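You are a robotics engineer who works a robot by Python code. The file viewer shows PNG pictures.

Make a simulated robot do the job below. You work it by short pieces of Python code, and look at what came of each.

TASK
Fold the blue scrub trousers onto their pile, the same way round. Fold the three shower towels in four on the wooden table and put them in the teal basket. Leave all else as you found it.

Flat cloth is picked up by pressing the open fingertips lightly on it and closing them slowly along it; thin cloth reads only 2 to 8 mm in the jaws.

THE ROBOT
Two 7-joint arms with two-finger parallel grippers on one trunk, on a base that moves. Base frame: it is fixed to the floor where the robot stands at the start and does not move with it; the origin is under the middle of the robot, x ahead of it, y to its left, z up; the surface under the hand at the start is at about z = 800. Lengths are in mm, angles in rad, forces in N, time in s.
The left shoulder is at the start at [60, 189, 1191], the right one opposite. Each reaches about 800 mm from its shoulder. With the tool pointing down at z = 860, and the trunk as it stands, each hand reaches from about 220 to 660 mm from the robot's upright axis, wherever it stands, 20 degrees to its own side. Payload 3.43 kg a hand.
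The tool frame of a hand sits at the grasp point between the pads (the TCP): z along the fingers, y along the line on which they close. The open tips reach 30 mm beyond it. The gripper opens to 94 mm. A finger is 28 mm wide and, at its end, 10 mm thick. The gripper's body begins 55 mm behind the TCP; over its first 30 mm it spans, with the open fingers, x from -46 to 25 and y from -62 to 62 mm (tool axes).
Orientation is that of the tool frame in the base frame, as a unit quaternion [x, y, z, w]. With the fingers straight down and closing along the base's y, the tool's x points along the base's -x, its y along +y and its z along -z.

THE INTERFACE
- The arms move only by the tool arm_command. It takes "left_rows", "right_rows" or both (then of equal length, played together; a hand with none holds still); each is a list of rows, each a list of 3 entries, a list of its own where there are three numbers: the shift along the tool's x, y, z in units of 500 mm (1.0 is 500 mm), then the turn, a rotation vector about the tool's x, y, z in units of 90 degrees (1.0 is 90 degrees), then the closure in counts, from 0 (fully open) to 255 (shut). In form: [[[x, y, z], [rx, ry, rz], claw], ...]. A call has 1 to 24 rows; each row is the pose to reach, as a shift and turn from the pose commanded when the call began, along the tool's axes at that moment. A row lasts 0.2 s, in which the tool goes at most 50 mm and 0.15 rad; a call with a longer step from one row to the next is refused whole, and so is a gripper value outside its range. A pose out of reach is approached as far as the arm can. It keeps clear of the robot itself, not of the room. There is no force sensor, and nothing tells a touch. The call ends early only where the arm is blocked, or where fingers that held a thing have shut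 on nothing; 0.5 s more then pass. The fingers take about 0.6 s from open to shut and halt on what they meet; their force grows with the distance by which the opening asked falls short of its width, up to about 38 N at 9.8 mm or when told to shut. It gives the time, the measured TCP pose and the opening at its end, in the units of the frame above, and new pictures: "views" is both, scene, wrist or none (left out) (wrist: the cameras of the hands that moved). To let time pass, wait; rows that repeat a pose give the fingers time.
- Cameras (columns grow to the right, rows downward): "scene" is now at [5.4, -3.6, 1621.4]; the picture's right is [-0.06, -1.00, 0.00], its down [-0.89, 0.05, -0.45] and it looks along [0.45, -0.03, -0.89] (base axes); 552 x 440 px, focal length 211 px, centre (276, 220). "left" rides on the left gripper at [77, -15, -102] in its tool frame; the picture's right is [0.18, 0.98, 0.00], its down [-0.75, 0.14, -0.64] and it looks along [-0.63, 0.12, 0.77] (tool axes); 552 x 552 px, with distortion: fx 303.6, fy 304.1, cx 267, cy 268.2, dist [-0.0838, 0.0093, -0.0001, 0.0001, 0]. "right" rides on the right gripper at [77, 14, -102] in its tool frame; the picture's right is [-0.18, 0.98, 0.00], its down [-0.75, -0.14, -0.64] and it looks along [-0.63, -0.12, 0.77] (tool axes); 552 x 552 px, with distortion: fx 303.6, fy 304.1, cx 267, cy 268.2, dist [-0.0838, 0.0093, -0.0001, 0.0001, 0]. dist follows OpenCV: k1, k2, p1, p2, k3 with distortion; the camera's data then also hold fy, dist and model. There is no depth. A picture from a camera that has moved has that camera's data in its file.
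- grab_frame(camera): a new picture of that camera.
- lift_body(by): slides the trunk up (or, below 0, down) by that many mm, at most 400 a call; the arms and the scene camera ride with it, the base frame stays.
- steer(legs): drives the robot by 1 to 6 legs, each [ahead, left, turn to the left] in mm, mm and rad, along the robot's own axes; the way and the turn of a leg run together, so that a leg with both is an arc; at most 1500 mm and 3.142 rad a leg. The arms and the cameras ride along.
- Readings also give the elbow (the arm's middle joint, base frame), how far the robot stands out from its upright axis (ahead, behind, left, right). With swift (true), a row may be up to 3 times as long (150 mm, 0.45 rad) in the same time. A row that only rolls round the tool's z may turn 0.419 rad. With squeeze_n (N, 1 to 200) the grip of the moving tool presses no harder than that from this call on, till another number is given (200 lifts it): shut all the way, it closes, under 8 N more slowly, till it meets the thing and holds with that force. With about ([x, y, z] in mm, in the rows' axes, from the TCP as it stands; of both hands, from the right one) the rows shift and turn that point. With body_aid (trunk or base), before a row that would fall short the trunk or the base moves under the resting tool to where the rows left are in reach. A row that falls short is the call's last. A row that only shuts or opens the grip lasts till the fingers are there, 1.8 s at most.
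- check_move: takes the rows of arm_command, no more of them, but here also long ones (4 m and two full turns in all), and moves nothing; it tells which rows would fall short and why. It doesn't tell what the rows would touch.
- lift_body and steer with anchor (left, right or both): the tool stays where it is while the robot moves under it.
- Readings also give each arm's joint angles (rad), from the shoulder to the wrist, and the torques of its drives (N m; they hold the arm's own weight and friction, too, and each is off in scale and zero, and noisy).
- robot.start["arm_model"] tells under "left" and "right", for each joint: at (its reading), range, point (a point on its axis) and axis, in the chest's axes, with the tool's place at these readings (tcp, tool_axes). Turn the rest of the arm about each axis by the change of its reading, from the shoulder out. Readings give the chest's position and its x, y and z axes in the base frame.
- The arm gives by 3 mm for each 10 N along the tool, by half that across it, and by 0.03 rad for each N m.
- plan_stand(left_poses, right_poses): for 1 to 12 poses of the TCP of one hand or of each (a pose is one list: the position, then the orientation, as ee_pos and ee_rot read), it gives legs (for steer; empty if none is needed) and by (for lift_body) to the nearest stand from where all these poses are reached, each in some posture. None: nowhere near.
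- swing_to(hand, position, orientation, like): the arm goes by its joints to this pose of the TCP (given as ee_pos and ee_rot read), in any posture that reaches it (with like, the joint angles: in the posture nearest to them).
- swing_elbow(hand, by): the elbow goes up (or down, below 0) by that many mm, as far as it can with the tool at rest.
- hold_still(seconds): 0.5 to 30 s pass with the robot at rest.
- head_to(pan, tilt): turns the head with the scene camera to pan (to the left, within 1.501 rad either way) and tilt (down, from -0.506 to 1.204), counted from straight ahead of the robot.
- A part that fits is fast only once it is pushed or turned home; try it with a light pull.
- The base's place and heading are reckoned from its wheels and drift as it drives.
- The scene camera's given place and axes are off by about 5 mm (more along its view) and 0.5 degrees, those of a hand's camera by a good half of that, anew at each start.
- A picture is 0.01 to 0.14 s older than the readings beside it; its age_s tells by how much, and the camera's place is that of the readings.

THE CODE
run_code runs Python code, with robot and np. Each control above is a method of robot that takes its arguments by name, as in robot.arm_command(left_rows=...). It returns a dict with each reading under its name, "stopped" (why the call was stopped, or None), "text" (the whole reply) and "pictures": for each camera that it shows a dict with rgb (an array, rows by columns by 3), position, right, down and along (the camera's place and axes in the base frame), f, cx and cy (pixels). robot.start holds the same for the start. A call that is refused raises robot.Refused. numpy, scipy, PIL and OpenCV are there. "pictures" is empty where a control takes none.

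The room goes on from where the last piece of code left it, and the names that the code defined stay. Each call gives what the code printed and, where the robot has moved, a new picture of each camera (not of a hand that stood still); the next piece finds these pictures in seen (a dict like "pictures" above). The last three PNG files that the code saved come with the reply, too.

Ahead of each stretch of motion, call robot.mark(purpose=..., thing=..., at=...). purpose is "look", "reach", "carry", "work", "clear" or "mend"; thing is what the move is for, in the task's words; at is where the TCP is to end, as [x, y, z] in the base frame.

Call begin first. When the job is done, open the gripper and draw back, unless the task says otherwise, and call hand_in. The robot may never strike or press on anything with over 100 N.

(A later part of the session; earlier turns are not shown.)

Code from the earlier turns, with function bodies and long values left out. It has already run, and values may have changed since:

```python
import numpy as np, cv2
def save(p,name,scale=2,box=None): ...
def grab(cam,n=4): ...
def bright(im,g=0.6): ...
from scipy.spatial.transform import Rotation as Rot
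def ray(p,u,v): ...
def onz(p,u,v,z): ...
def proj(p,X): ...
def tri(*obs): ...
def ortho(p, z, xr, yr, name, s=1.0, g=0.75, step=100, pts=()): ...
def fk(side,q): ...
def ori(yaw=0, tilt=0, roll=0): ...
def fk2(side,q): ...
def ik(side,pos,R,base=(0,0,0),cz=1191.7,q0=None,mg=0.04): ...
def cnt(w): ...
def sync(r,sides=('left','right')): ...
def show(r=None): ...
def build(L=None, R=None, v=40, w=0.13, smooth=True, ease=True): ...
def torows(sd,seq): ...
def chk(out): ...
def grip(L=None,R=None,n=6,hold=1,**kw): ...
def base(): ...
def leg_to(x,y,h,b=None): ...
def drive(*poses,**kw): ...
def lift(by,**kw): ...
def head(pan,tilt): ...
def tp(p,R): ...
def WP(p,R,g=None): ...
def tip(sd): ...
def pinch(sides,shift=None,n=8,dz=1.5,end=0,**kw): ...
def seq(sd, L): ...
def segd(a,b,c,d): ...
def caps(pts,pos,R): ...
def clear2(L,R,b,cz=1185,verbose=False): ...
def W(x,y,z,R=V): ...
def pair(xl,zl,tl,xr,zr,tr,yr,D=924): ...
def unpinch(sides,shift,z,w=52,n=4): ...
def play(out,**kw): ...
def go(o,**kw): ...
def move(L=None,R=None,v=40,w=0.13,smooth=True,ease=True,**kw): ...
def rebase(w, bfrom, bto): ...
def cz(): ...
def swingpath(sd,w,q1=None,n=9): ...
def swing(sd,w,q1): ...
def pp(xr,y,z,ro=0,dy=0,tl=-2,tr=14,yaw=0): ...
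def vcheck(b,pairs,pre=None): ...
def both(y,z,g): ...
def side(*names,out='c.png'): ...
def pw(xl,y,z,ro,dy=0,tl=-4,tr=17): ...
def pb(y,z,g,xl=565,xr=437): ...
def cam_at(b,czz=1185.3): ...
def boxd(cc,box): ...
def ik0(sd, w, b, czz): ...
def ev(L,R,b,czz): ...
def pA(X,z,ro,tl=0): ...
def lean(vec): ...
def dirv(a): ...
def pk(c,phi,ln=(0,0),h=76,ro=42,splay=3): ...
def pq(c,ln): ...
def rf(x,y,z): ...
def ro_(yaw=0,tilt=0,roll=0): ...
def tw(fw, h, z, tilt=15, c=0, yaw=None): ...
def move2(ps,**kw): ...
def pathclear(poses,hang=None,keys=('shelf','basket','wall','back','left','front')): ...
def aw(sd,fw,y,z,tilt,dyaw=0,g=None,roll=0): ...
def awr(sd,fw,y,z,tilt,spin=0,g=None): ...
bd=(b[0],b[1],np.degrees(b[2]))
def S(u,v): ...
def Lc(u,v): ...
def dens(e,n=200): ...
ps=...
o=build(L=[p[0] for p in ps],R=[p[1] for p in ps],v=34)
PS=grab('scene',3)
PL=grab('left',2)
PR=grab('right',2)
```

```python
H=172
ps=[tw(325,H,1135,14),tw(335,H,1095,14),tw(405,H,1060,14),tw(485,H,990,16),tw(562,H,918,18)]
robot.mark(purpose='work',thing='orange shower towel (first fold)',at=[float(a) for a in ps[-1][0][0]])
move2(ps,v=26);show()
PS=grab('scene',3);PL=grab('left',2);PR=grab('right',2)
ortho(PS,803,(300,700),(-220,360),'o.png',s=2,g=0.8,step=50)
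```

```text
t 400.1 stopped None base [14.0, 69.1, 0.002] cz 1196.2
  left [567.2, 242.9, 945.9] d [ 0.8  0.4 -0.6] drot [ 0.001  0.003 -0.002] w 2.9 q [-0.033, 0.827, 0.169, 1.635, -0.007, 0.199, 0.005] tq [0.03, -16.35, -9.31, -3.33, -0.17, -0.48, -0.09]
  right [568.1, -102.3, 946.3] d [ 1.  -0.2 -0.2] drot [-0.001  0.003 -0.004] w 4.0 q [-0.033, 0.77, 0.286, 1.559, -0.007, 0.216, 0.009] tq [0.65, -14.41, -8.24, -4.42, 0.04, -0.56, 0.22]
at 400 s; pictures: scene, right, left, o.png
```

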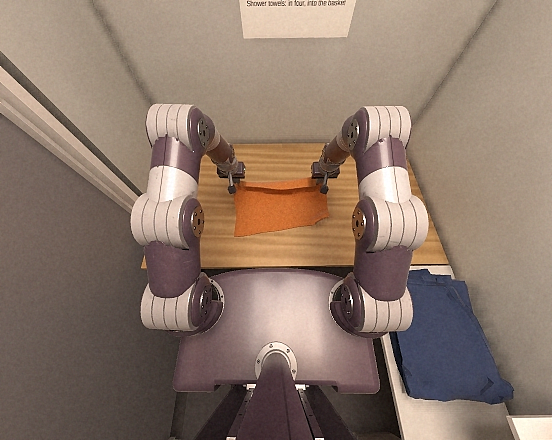

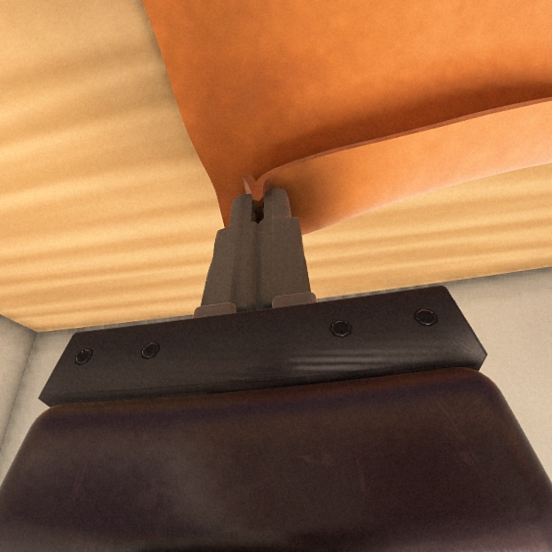

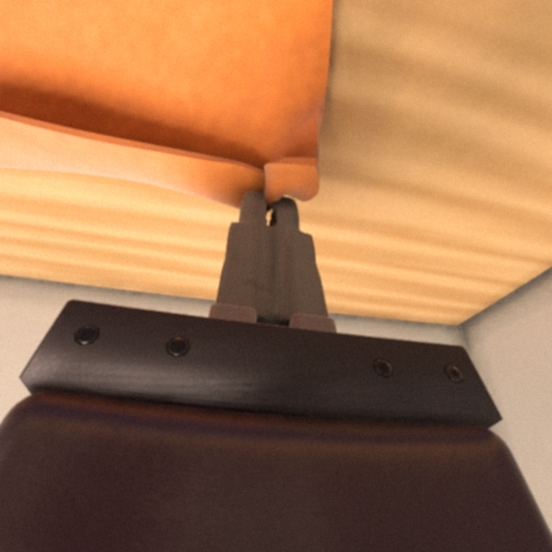

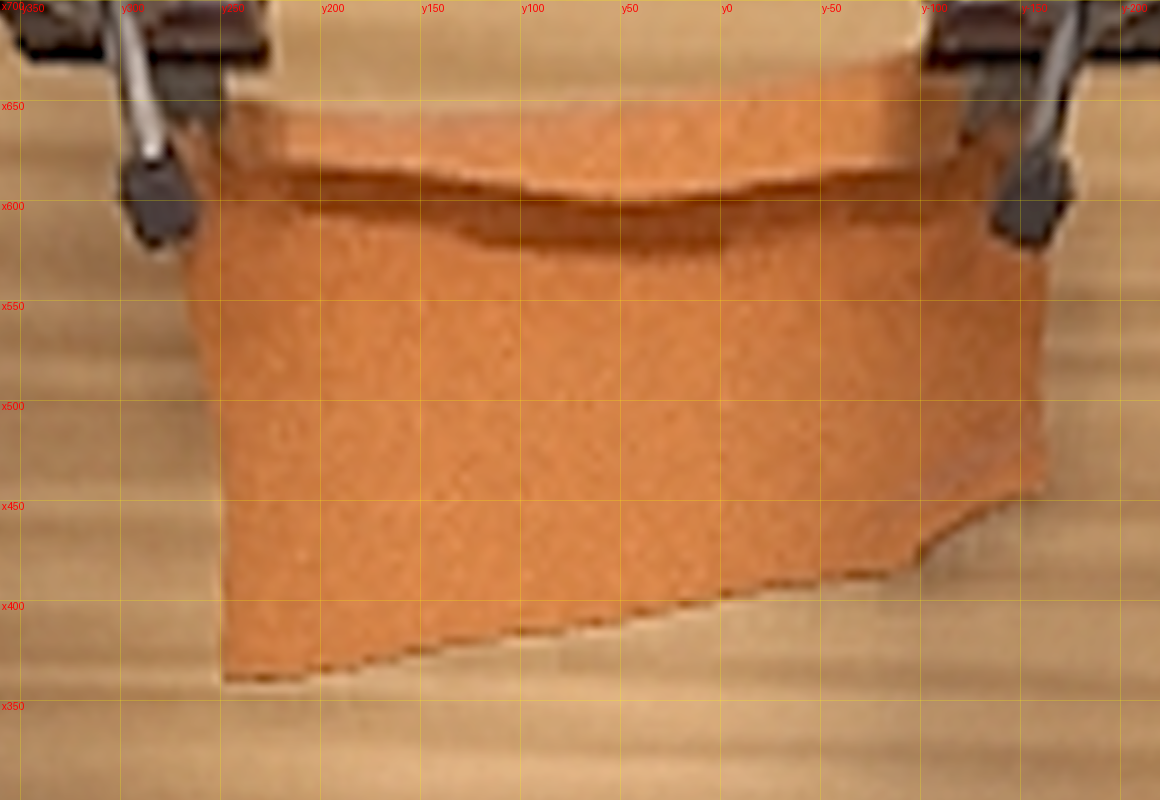

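```python
PS=grab('scene',8)
save(bright(PS['rgb'],0.9),'s.png',10,(225,170,345,245))
ortho(PR,803,(380,680),(-220,100),'o.png',s=2.5,g=1.0,step=50)
```

```text
at 400 s; pictures: s.png, o.png
```

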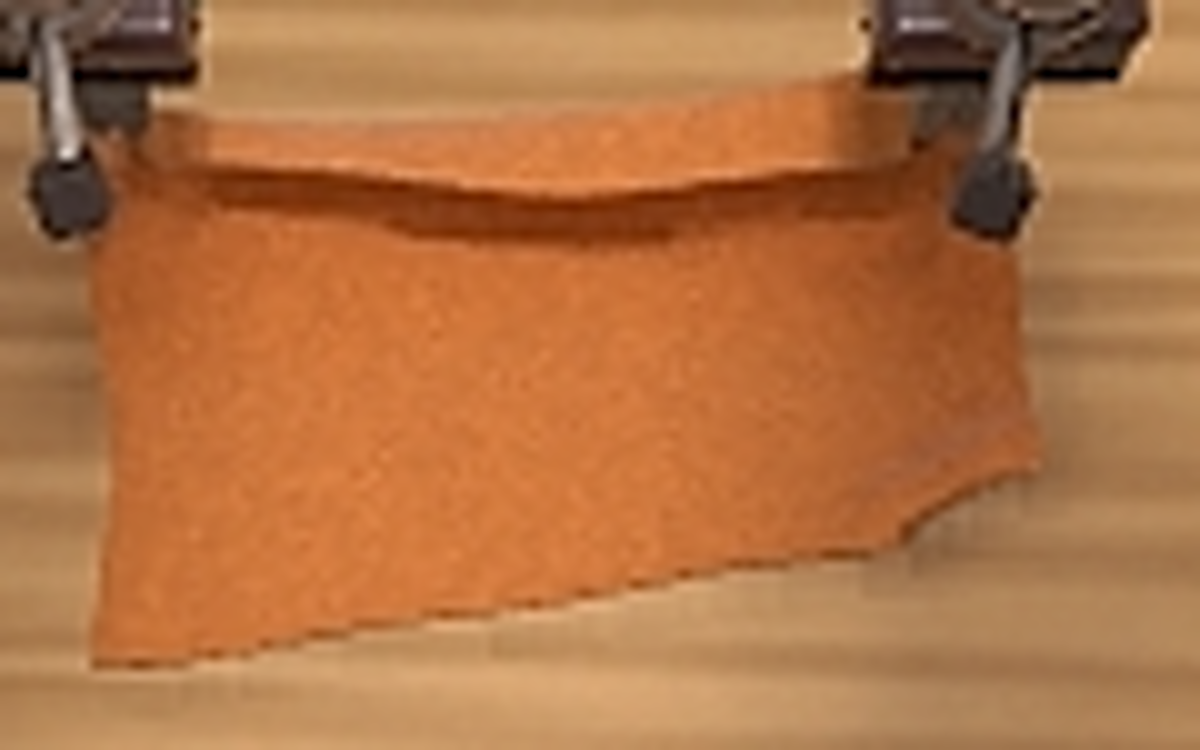

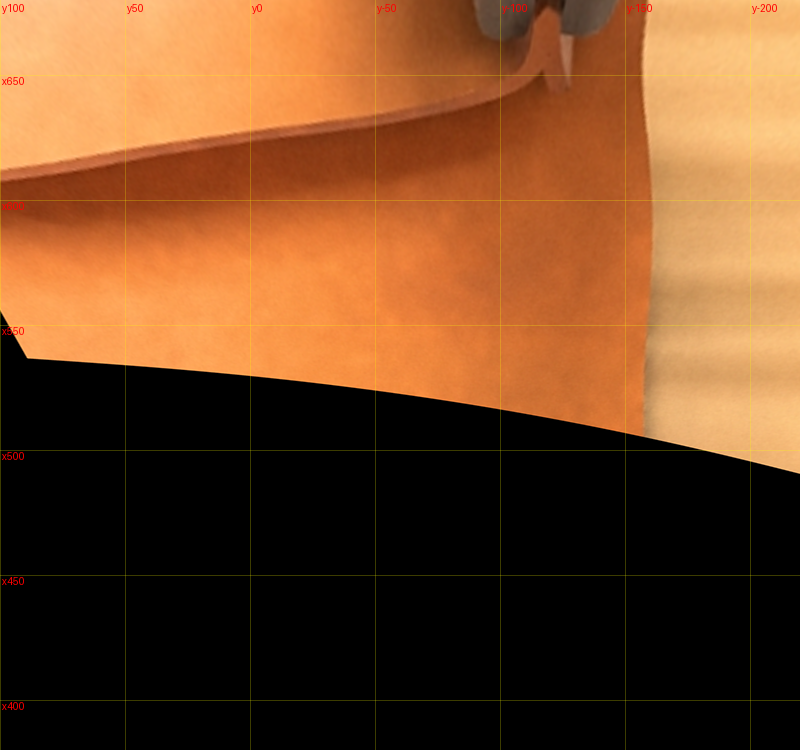

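```python
def WA(sd,p,tilt,dyaw=0,g=None):
    b=base();q=Rot.from_euler('z',-b[2]).apply([p[0]-b[0],p[1]-b[1],0]);return aw(sd,q[0],q[1],p[2],tilt,dyaw,g)
Lw=[WA('left',(590,244,920),19),WA('left',(608,248,920),20,3)]
Rw=[WA('right',(635,-96,921),22),WA('right',(688,-88,922),26,4)]
for l,r_ in zip(Lw,Rw): print(ev(l,r_,bd,cz()))
move(L=Lw,R=Rw,v=22);show()
PS=grab('scene',6)
ortho(PS,803,(300,760),(-220,360),'o.png',s=2,g=0.8,step=50)
```

```text
{'err': [0, 0], 'arms': 205, 'shelf': 233, 'wall': 428, 'q': [[0.0, 0.2, -0.0], [-0.0, 0.3, 0.0]]}
{'err': [0, 0], 'arms': 208, 'shelf': 233, 'wall': 428, 'q': [[-0.1, 0.3, 0.1], [0.1, 0.3, -0.2]]}
t 401.7 stopped None base [14.0, 69.1, 0.002] cz 1196.2
  left [598.4, 247.4, 947.5] d [ 0.7 -0.3 -0.7] drot [-0.002 -0.003  0.001] w 2.7 q [-0.031, 0.888, 0.141, 1.531, -0.093, 0.227, 0.152] tq [0.44, -17.04, -9.69, -3.38, -0.21, -0.46, -0.04]
  right [675.4, -90.1, 949.4] d [ 0.5 -0.5  0.4] drot [-0.001 -0.001 -0.003] w 4.0 q [-0.035, 1.042, 0.155, 1.162, 0.112, 0.328, -0.18] tq [1.05, -17.19, -9.57, -5.7, 0.07, -0.77, 0.05]
at 402 s; pictures: scene, right, left, o.png
```

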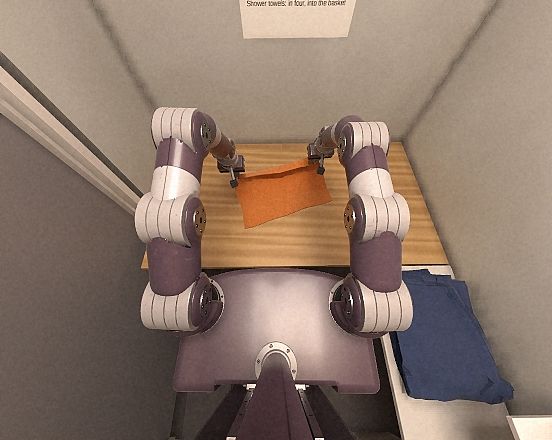

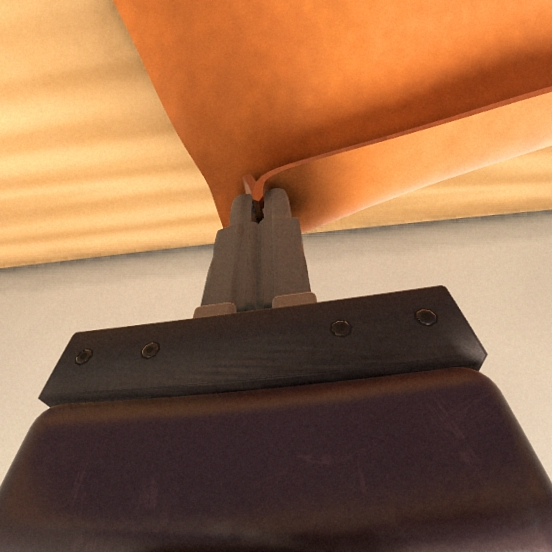

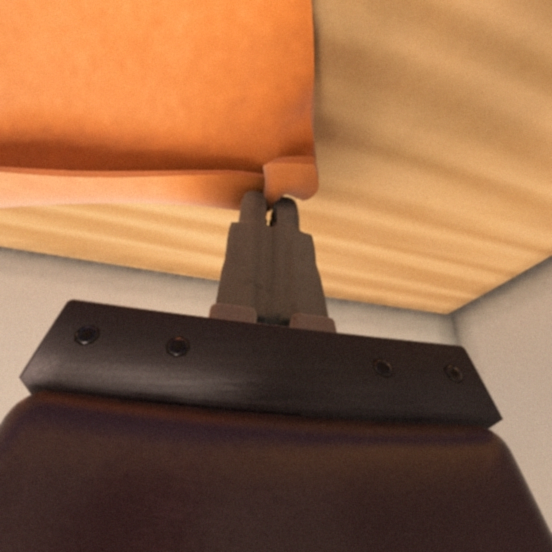

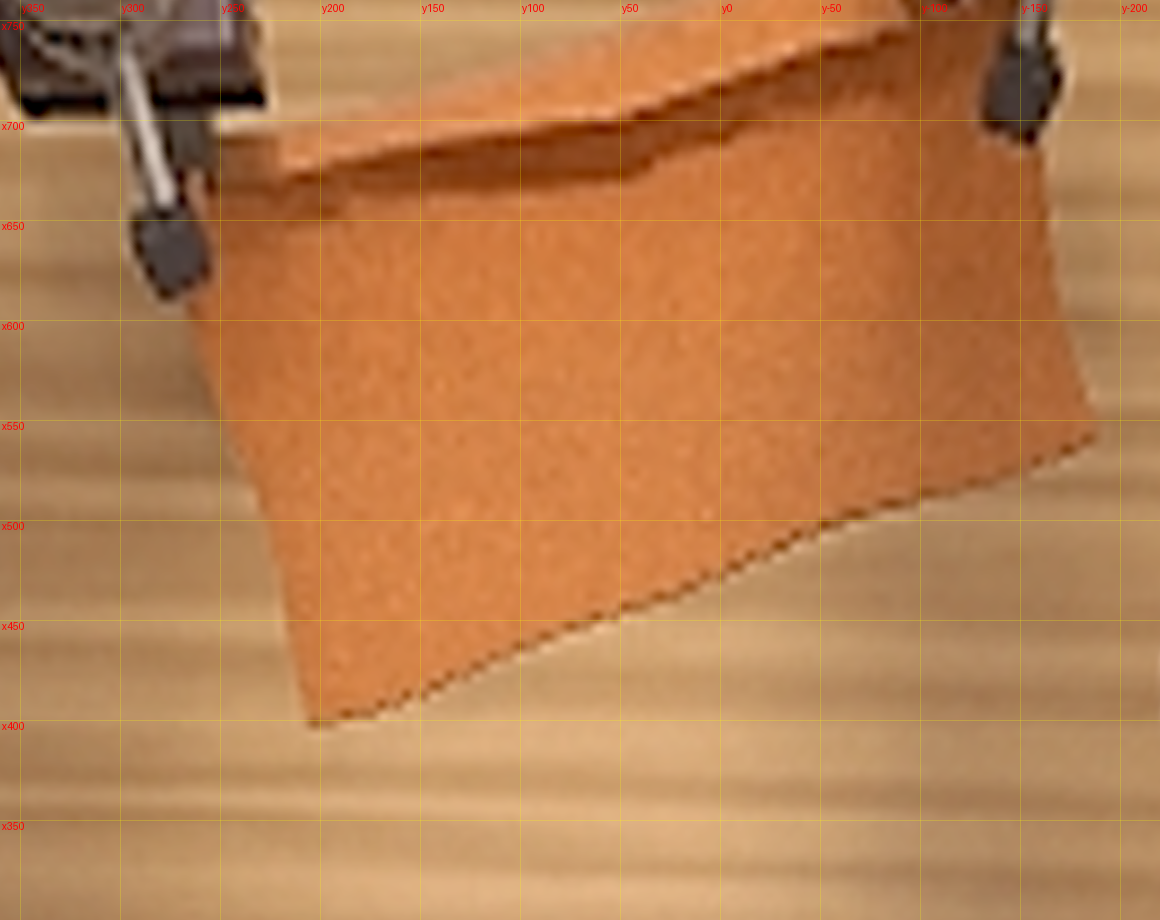

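```python
A=np.array([406,202.]);B=np.array([550,-191.]);tv=(B-A)/np.linalg.norm(B-A);nv=np.array([-tv[1],tv[0]]);print(tv,nv)
def WS(sd,p,tilt,yaw,g=None):
    # tilt in the arm's plane, spun about the tool axis to a world yaw
    b=base();q=Rot.from_euler('z',-b[2]).apply([p[0]-b[0],p[1]-b[1],0]);sg=1 if sd=='left' else -1
    az=np.degrees(np.arctan2(q[1]-sg*189,q[0]-60))+np.degrees(b[2]);return awr(sd,q[0],q[1],p[2],tilt,(yaw-az+180)%360-180,g)
def NT(n,t,z): return (*(A+n*nv+t*tv),z)
Lw=[WS('left',NT(145,33,915),16,10),WS('left',NT(88,38,888),13,17)]
Rw=[WS('right',NT(125,380,918),20,10),WS('right',NT(76,386,890),16,17)]
for l,r_ in zip(Lw,Rw): print(ev(l,r_,bd,cz()))
move(L=Lw,R=Rw,v=22);show()
PS=grab('scene',4);PL=grab('left',3);PR=grab('right',3)
ortho(PS,803,(330,730),(-240,320),'o.png',s=2,g=0.8,step=50)
ortho(PL,803,(370,570),(90,290),'t1.png',s=3.5,g=1.0,step=20);ortho(PR,803,(480,680),(-260,-60),'t2.png',s=3.5,g=1.0,step=20);side('t1.png','t2.png',out='h.png')
```

```text
[ 0.34404404 -0.93895351] [0.93895351 0.34404404]
{'err': [0, 0], 'arms': 209, 'shelf': 233, 'wall': 428, 'q': [[0.0, 0.2, 0.2], [-0.0, 0.4, -0.2]]}
{'err': [0, 0], 'arms': 209, 'shelf': 233, 'wall': 416, 'q': [[0.0, 0.1, 0.4], [-0.0, 0.3, -0.3]]}
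t 403.8 stopped None base [14.1, 69.1, 0.002] cz 1196.3
  left [495.9, 197.8, 917.1] d [ 0.9  0.2 -0.1] drot [ 0.001  0.001 -0.004] w 2.7 q [-0.145, 0.757, 0.276, 1.789, -0.021, 0.093, 0.457] tq [0.52, -14.22, -8.47, -2.41, -0.04, -0.08, 0.03]
  right [602.0, -135.2, 919.0] d [ 0.1 -1.1  0.2] drot [ 0.001  0.    -0.003] w 4.0 q [0.031, 0.937, 0.243, 1.349, 0.0, 0.33, -0.325] tq [1.14, -15.59, -9.01, -4.8, -0.09, -0.43, -0.06]
at 404 s; pictures: scene, right, left, o.png, h.png
```

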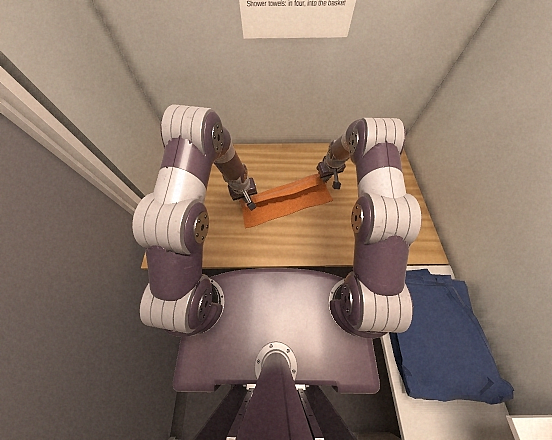

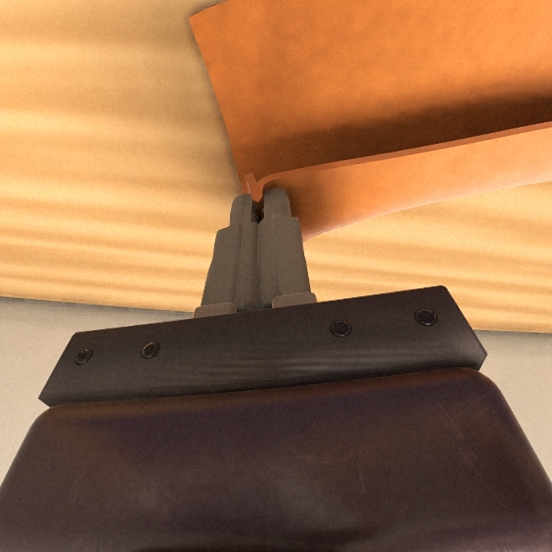

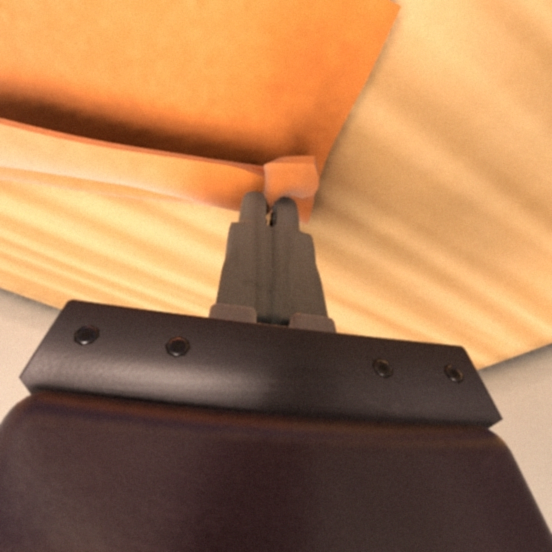

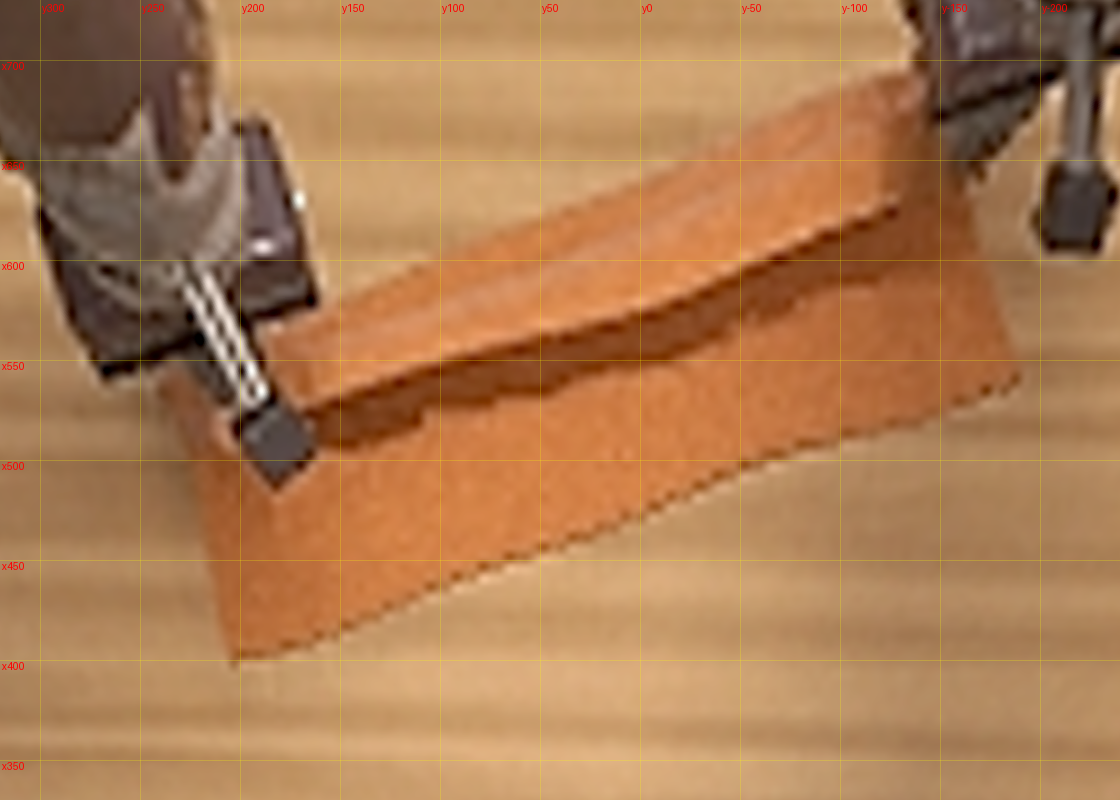

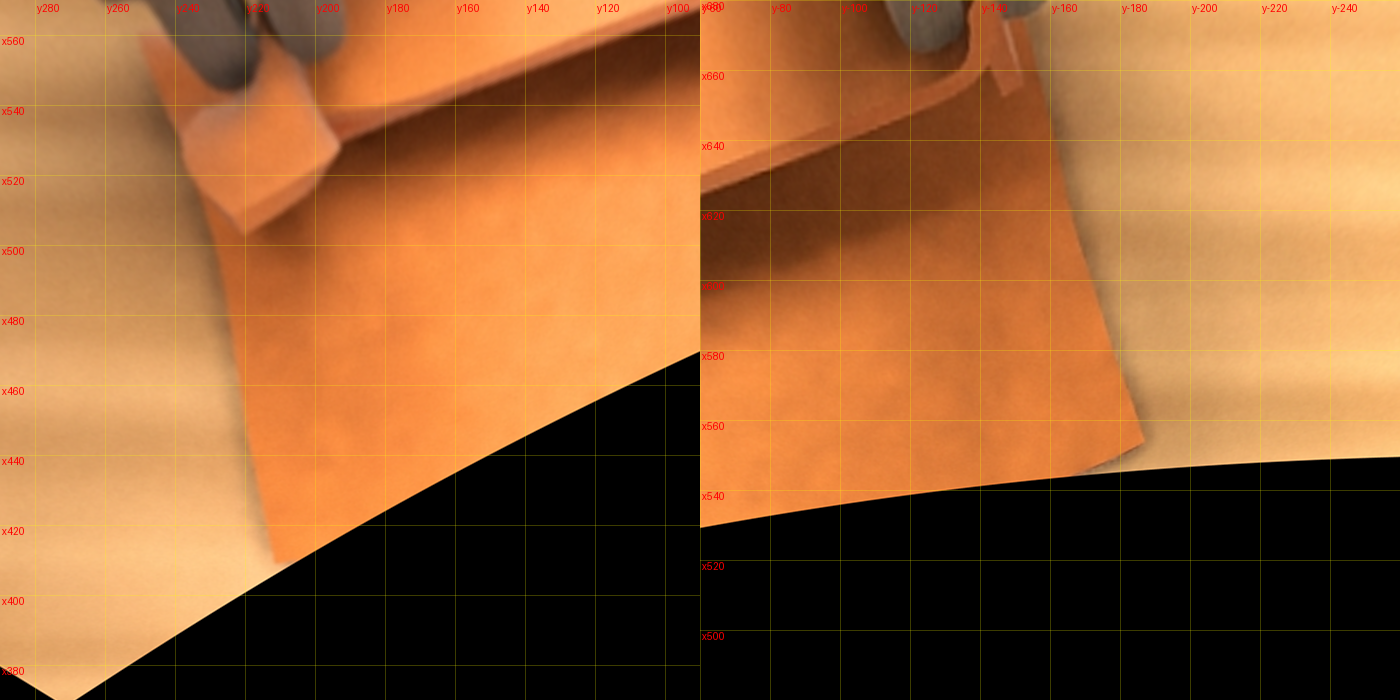

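```python
A=np.array([409,211.]);B=np.array([554,-187.]);tv=(B-A)/np.linalg.norm(B-A);nv=np.array([-tv[1],tv[0]])
Lw=[WS('left',NT(50,41,856),7,19),WS('left',NT(28,40,828),5,20),WS('left',NT(21,39,815),5,20)]
Rw=[WS('right',NT(42,392,856),14,19),WS('right',NT(21,393,828),13,20),WS('right',NT(15,393,815),13,20)]
for l,r_ in zip(Lw,Rw): print(ev(l,r_,bd,cz()))
move(L=Lw,R=Rw,v=18);show()
PS=grab('scene',4);PL=grab('left',3);PR=grab('right',3)
ortho(PS,803,(330,730),(-240,320),'o.png',s=2,g=0.8,step=50)
ortho(PL,805,(370,570),(90,290),'t1.png',s=3.5,g=1.0,step=20);ortho(PR,805,(480,680),(-260,-60),'t2.png',s=3.5,g=1.0,step=20);side('t1.png','t2.png',out='h.png')
```

```text
{'err': [0, 0], 'arms': 207, 'shelf': 233, 'wall': 408, 'q': [[0.0, 0.2, 0.5], [-0.0, 0.3, -0.4]]}
{'err': [0, 0], 'arms': 203, 'shelf': 233, 'wall': 401, 'q': [[0.0, 0.1, 0.5], [-0.0, 0.2, -0.4]]}
{'err': [0, 0], 'arms': 201, 'shelf': 233, 'wall': 399, 'q': [[0.0, 0.1, 0.5], [-0.0, 0.2, -0.4]]}
t 405.7 stopped None base [14.0, 69.1, 0.002] cz 1196.3
  left [440.2, 180.8, 845.1] d [ 0.7 -1.3  0.2] drot [-0.001 -0.005 -0.001] w 2.9 q [-0.209, 0.897, 0.349, 1.763, 0.003, 0.04, 0.555] tq [0.67, -13.71, -7.3, -0.65, -0.04, 0.22, 0.0]
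  right [550.3, -153.0, 844.5] d [-0.6 -0.3  0.3] drot [ 0.001 -0.    -0.005] w 4.0 q [0.072, 1.007, 0.344, 1.398, 0.003, 0.164, -0.421] tq [1.58, -15.61, -8.26, -4.07, -0.28, -0.66, 0.0]
at 406 s; pictures: scene, right, left, o.png, h.png
```

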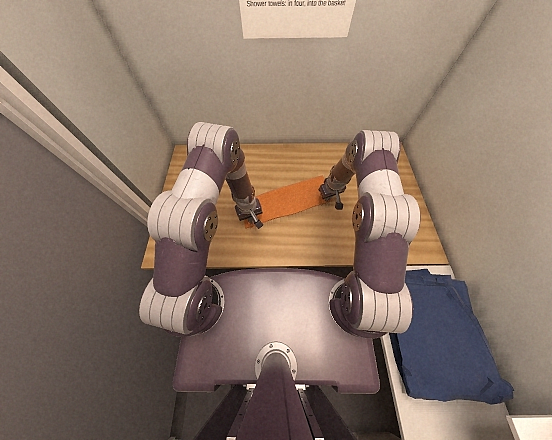

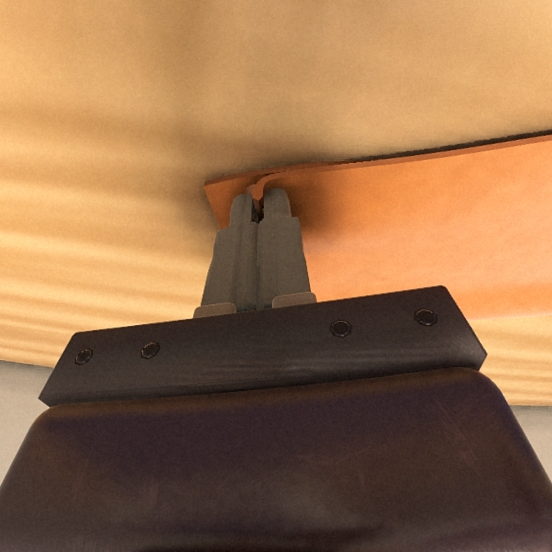

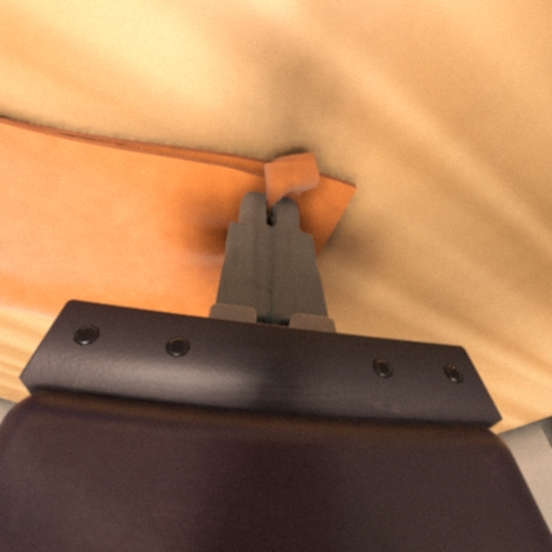

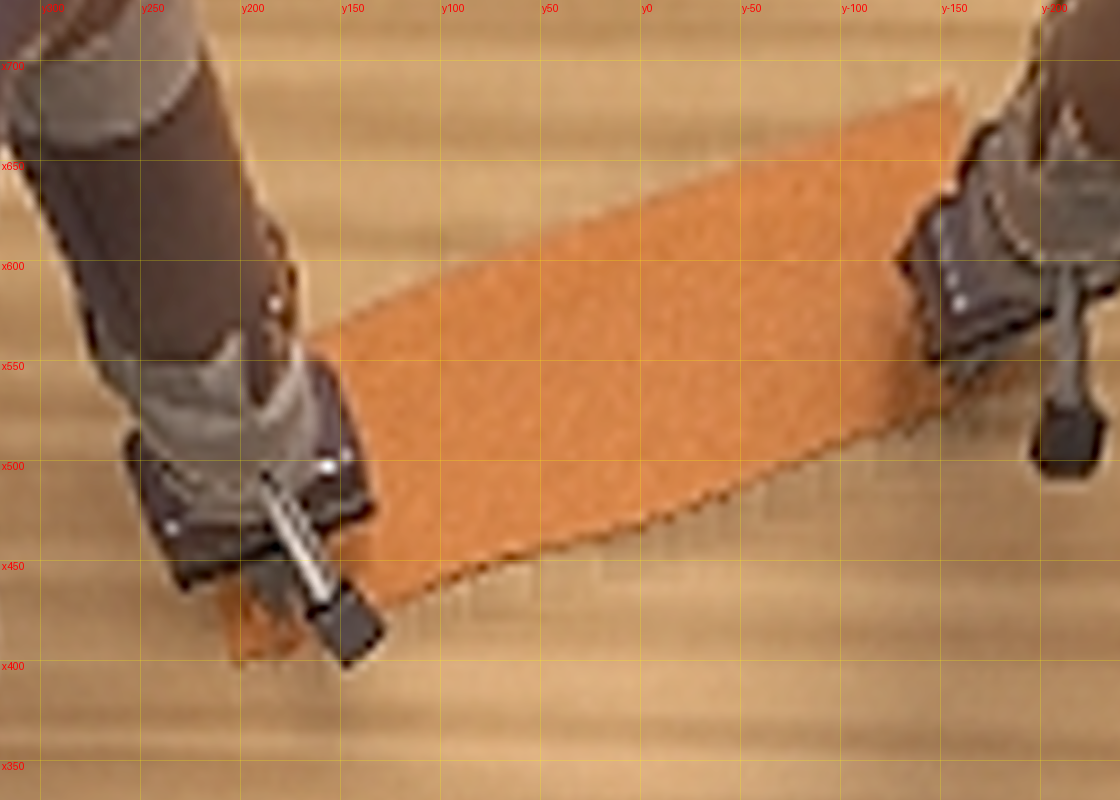

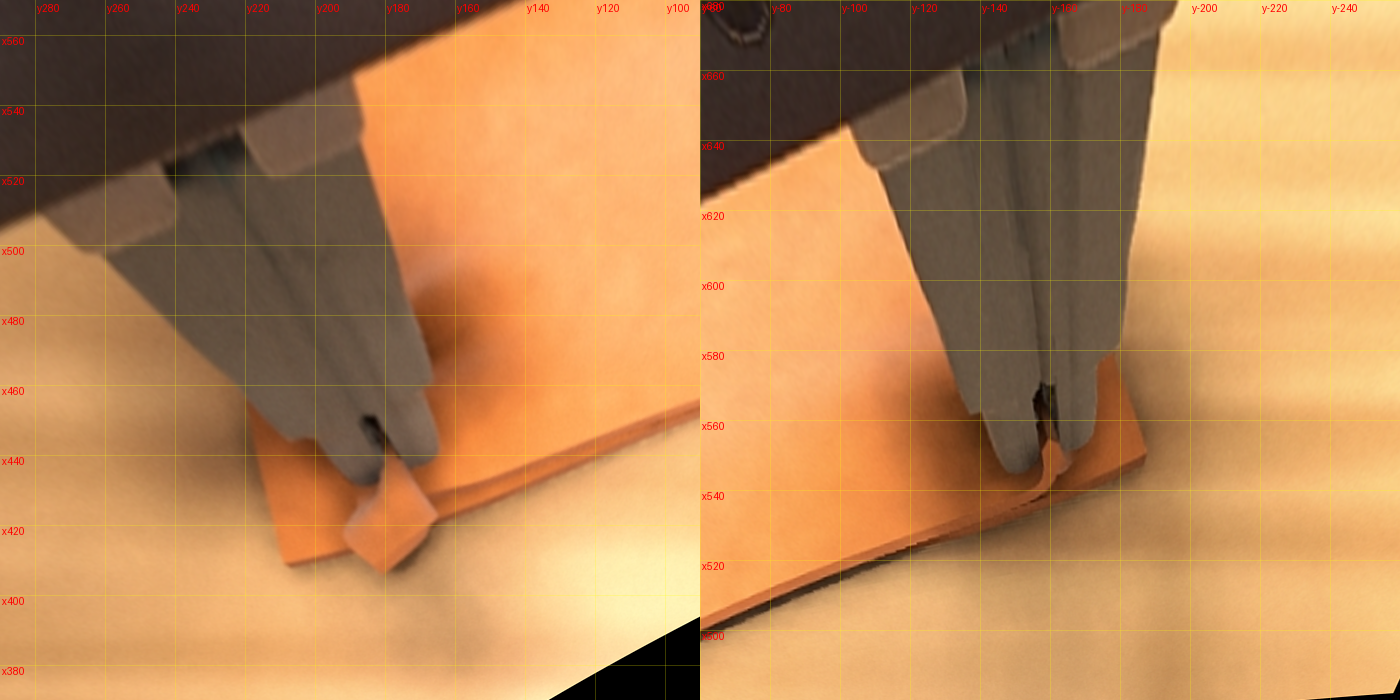

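```python
Lw=[WS('left',NT(21,39,813),4,20,0),WS('left',NT(21,29,813),3,20,24),WS('left',NT(21,19,813),3,20,44),WS('left',NT(24,16,835),2,20,46),WS('left',NT(60,14,880),3,20,50)]
Rw=[WS('right',NT(15,393,813),13,20,0),WS('right',NT(15,402,813),13,20,24),WS('right',NT(15,411,813),13,20,44),WS('right',NT(18,413,835),12,20,46),WS('right',NT(60,408,880),10,20,50)]
robot.mark(purpose='clear',thing='orange shower towel',at=[float(a) for a in Rw[-1][0]])
o1={'left':[Lw[0],Lw[0]],'right':[Rw[0],Rw[0]]}
for sd,W_ in(('left',Lw),('right',Rw)):
    for f in (0.5,1.0): o1[sd].append((W_[0][0]+(W_[1][0]-W_[0][0])*f,W_[1][1],6+18*f))
    for f in (0.5,1.0): o1[sd].append((W_[1][0]+(W_[2][0]-W_[1][0])*f,W_[2][1],24+20*f))
    o1[sd].append((W_[2][0]+[0,0,8],W_[2][1],45));o1[sd].append(W_[3])
    o1[sd].append((0.45*W_[3][0]+0.55*W_[4][0],W_[4][1],48));o1[sd].append(W_[4])
    o1[sd]=o1[sd][1:]
go(o1);show()
PS=grab('scene',4);PL=grab('left',3);PR=grab('right',3)
ortho(PS,806,(330,730),(-240,320),'o.png',s=2,g=0.8,step=50)
ortho(PL,807,(380,600),(80,300),'t1.png',s=3.2,g=1.0,step=20);ortho(PR,807,(500,720),(-260,-40),'t2.png',s=3.2,g=1.0,step=20);side('t1.png','t2.png',out='h.png')
```

```text
t 408.0 stopped None base [14.0, 69.0, 0.002] cz 1196.2
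  left [469.3, 218.6, 909.8] d [ 0.7  0.1 -0.2] drot [-0.004 -0.    -0.001] w 50.2 q [-0.099, 0.78, 0.26, 1.77, 0.016, 0.278, 0.433] tq [-0.39, -14.83, -8.26, -1.95, -0.2, -0.11, 0.03]
  right [600.0, -152.3, 910.0] d [ 0.2 -0.8  0.5] drot [ 0.001  0.002 -0.006] w 51.1 q [0.065, 1.016, 0.202, 1.248, 0.002, 0.501, -0.408] tq [0.56, -16.13, -8.7, -4.88, 0.06, -0.34, 0.03]
at 408 s; pictures: scene, right, left, o.png, h.png
```

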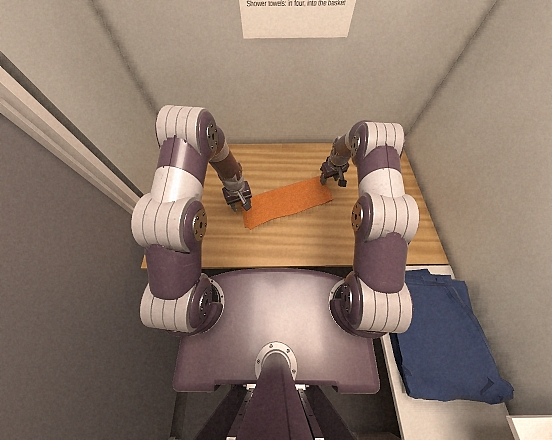

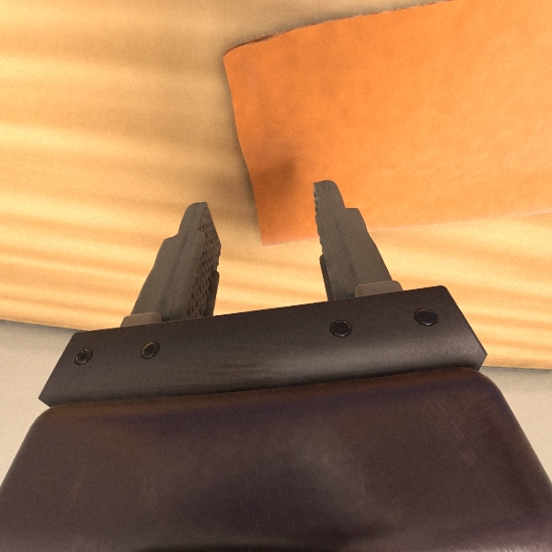

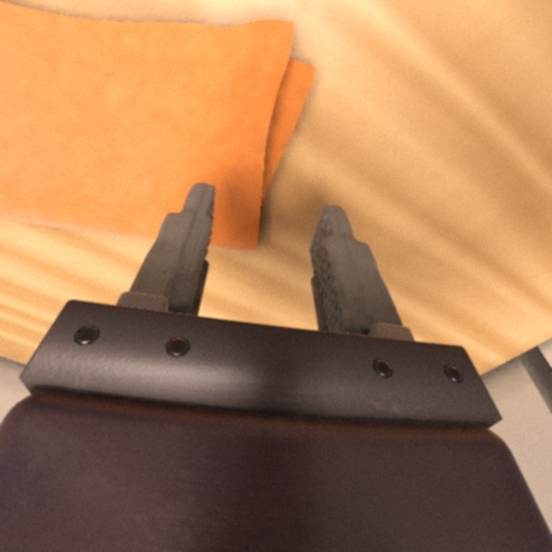

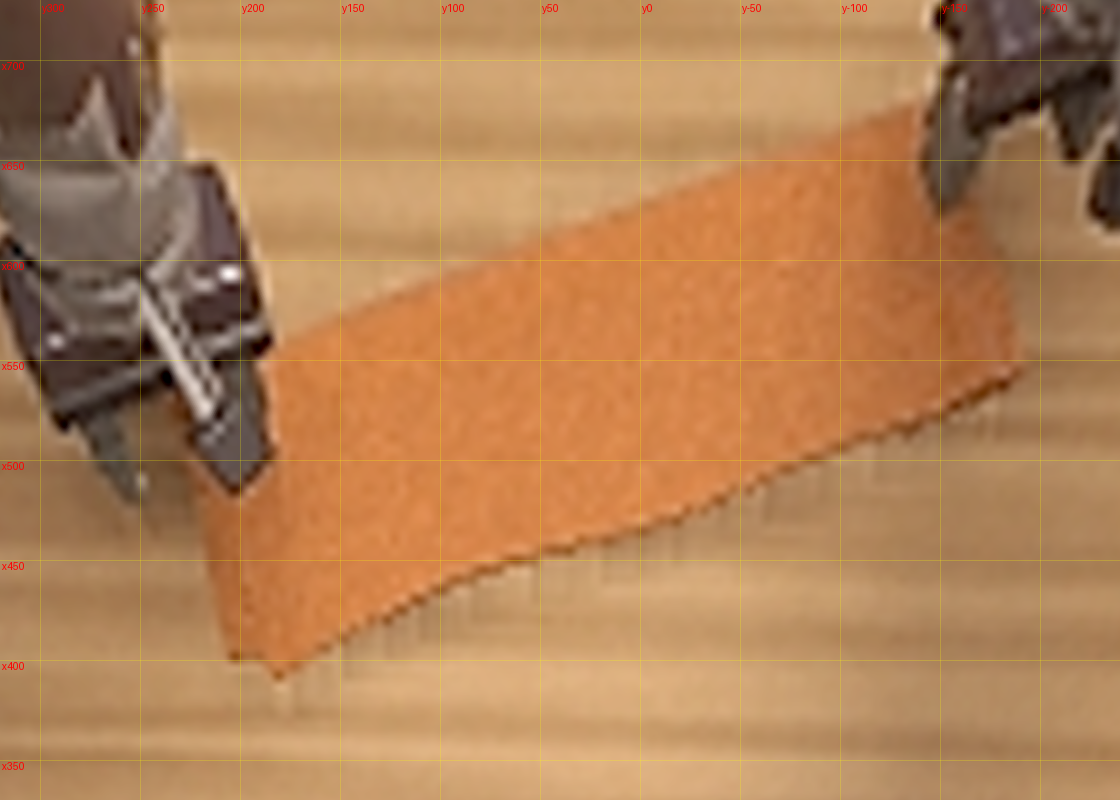

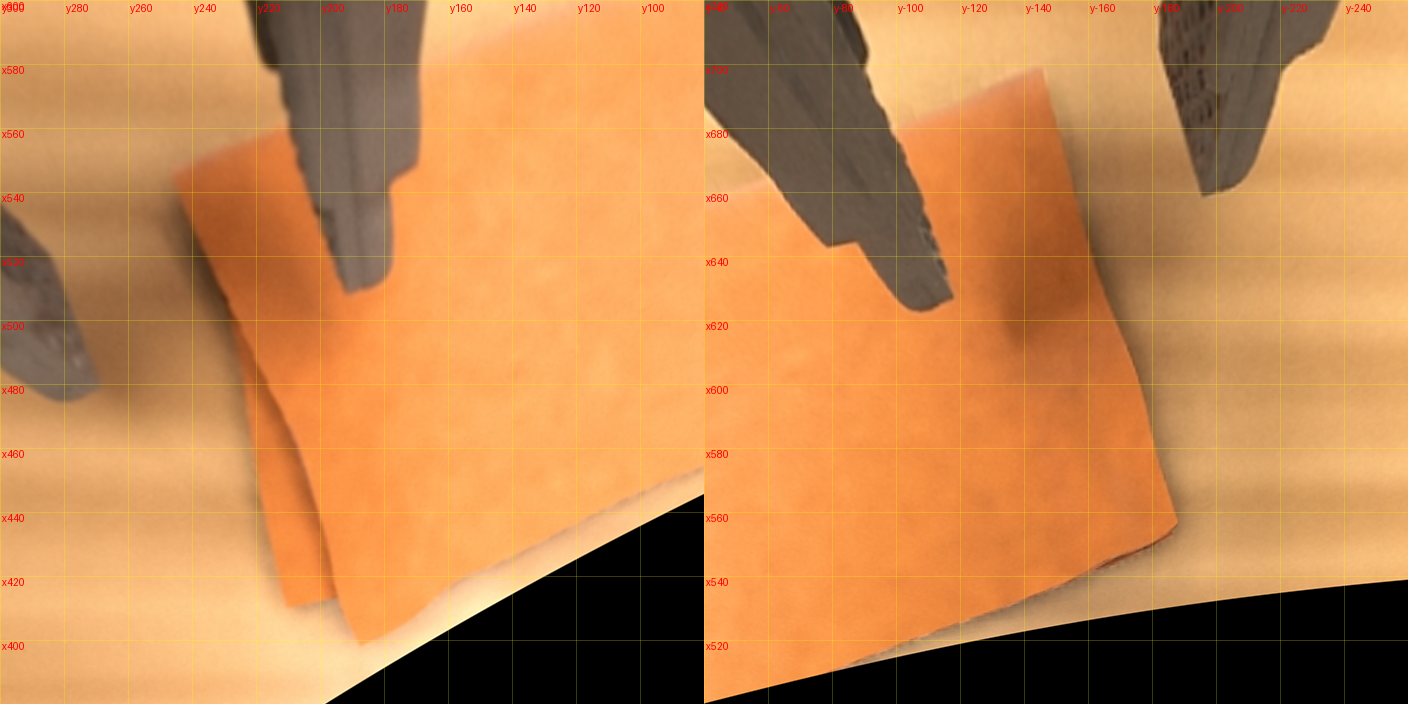

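```python
import linecache
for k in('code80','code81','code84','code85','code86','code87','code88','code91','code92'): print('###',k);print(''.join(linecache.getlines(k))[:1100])
b=base();bd=(b[0],b[1],np.degrees(b[2]))
La=aw('left',400,340,935,12,g=44)
for w in [WP((620,-145,801.5),ori(18,1,5)),WP((598,-78,880),ori(19,1,3)),WP((560,20,955),ori(19,1,4)),WP((520,120,905),ori(19,2,7)),WP((500,170,826),ori(19,4,10)),WP((488,205,826),ori(19,5,12))]:
    print(ev(La,w,bd,cz()))
```

```text
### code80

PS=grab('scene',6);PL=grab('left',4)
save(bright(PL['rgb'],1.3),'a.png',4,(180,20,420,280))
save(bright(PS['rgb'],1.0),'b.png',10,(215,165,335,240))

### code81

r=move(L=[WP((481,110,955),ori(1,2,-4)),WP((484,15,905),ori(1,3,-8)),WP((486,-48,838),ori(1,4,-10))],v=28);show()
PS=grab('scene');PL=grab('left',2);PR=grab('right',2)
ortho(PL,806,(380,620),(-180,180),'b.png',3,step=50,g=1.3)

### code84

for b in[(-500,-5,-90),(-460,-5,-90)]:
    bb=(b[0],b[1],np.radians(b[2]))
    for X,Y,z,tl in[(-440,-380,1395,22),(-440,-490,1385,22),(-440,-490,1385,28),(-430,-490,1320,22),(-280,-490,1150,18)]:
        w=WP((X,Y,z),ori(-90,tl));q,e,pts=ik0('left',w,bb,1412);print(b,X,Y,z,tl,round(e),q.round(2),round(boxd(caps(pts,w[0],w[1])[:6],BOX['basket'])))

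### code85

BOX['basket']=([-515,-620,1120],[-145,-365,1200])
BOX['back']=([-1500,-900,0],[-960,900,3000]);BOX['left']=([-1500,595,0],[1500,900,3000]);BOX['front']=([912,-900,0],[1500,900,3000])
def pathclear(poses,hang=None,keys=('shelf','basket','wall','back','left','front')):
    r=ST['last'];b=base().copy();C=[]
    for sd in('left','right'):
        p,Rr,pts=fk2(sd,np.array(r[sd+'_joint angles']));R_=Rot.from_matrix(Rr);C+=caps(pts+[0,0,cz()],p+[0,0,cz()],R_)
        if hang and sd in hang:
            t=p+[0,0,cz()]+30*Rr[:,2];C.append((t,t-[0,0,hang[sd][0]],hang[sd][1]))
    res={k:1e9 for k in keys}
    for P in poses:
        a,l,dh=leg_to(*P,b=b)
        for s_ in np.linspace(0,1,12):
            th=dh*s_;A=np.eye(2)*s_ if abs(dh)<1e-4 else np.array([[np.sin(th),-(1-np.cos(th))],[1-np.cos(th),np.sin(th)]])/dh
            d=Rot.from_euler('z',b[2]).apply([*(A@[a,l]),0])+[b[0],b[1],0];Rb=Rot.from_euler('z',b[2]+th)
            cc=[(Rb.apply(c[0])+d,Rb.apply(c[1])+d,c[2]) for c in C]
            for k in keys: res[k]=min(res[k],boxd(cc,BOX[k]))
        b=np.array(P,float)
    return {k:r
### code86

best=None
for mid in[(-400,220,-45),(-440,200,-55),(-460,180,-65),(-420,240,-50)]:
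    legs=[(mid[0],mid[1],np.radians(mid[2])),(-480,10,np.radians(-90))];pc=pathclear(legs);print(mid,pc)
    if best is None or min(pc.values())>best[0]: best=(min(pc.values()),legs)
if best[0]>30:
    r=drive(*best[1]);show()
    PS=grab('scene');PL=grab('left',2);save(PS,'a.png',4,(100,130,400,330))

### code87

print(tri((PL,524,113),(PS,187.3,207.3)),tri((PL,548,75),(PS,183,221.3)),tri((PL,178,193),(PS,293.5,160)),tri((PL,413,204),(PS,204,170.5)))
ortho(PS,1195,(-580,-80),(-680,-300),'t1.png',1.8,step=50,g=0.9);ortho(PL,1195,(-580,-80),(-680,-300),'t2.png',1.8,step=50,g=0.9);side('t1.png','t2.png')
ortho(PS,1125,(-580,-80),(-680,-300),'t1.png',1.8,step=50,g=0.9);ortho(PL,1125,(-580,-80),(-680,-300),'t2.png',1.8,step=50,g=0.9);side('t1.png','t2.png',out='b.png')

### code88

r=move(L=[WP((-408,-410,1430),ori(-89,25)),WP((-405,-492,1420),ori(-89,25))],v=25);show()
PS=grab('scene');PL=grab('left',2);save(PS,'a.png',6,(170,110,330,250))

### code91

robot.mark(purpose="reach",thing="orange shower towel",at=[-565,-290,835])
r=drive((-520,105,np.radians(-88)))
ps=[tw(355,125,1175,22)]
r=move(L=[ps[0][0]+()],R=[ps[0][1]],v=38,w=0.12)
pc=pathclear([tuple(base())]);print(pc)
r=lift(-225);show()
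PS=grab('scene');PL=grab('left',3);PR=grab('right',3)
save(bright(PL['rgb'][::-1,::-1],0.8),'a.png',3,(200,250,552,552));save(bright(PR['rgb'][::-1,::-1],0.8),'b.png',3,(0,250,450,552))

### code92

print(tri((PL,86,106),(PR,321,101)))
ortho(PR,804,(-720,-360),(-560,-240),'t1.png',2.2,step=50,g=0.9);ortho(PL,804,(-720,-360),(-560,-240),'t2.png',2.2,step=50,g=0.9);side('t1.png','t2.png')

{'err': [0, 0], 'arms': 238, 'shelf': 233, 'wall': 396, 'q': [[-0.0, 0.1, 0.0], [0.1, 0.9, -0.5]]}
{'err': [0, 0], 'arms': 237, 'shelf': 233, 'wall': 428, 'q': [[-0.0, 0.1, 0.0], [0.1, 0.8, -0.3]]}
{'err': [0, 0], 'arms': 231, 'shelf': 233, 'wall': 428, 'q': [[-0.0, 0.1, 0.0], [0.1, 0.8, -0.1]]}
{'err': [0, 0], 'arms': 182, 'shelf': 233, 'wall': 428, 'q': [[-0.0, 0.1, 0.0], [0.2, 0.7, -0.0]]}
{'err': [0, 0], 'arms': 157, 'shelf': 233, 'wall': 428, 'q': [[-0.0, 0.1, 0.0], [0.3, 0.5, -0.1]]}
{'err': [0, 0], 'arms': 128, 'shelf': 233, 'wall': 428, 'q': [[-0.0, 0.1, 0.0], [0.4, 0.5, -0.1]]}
at 408 s; pictures: none, as the robot has not moved
```

```python
RR=ori(17,4,5)
robot.mark(purpose="reach",thing="orange shower towel",at=[619.,-145.,832.])
move(R=[WP((618,-147,835),RR,50),WP((620,-145,801.5),RR,50)],L=[aw('left',420,270,920,6,g=44),aw('left',385,335,940,9,g=44)],v=26);show()
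pinch(('right',),{'right':(-3,9.5,0)},n=7,dz=1);show()
robot.mark(purpose="work",thing="orange shower towel (second fold)",at=[490.,200.,855.])
move(R=[WP((596,-74,880),ori(18,4,3))],v=28);show()
PS=grab('scene',4);save(bright(PS['rgb'],0.9),'s.png',8,(225,150,355,240))
```

```text
t 410.2 stopped None base [14.0, 69.0, 0.002] cz 1196.3
  left [394.3, 403.3, 969.4] d [ 0.2  0.5 -0.2] drot [-0.001  0.001  0.002] w 44.3 q [0.421, 0.48, 0.323, 2.054, 0.012, 0.127, -0.009] tq [-0.5, -12.16, -7.52, -2.04, -0.11, -0.28, -0.05]
  right [618.8, -149.0, 834.1] d [ 0.  -0.9  2.8] drot [ 0.004  0.001 -0.004] w 51.1 q [0.098, 1.433, 0.061, 0.824, 0.155, 0.801, -0.503] tq [0.44, -15.69, -8.14, -4.68, 0.16, -0.56, 0.05]
t 411.9 stopped None base [14.1, 69.0, 0.002] cz 1196.1
  left [394.8, 402.9, 969.3] d [ 0.7  0.1 -0.3] drot [-0.001  0.001  0.   ] w 44.3 q [0.419, 0.48, 0.323, 2.054, 0.0, 0.127, 0.003] tq [0.04, -11.8, -7.97, -2.05, -0.1, -0.18, -0.09]
  right [617.2, -139.9, 836.3] d [ 1.4 -1.3  4. ] drot [-0.002 -0.002 -0.   ] w 7.6 q [0.079, 1.403, 0.075, 0.855, 0.148, 0.777, -0.483] tq [-0.82, -13.49, -5.94, -2.99, 0.21, 0.06, 0.14]
t 414.0 stopped None base [14.0, 69.1, 0.002] cz 1196.3
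  left [394.9, 403.2, 969.9] d [0.8 0.4 0.3] drot [-0.001  0.001  0.   ] w 44.3 q [0.421, 0.478, 0.323, 2.054, 0.002, 0.129, 0.002] tq [0.3, -11.86, -8.09, -1.88, -0.02, -0.12, -0.07]
  right [594.5, -76.6, 910.9] d [ 0.  -0.5  1. ] drot [-0.003  0.    -0.004] w 7.2 q [-0.054, 1.08, 0.161, 1.148, 0.105, 0.7, -0.337] tq [0.63, -16.18, -9.09, -5.08, 0.1, -0.17, 0.05]
at 414 s; pictures: scene, right, left, s.png
```

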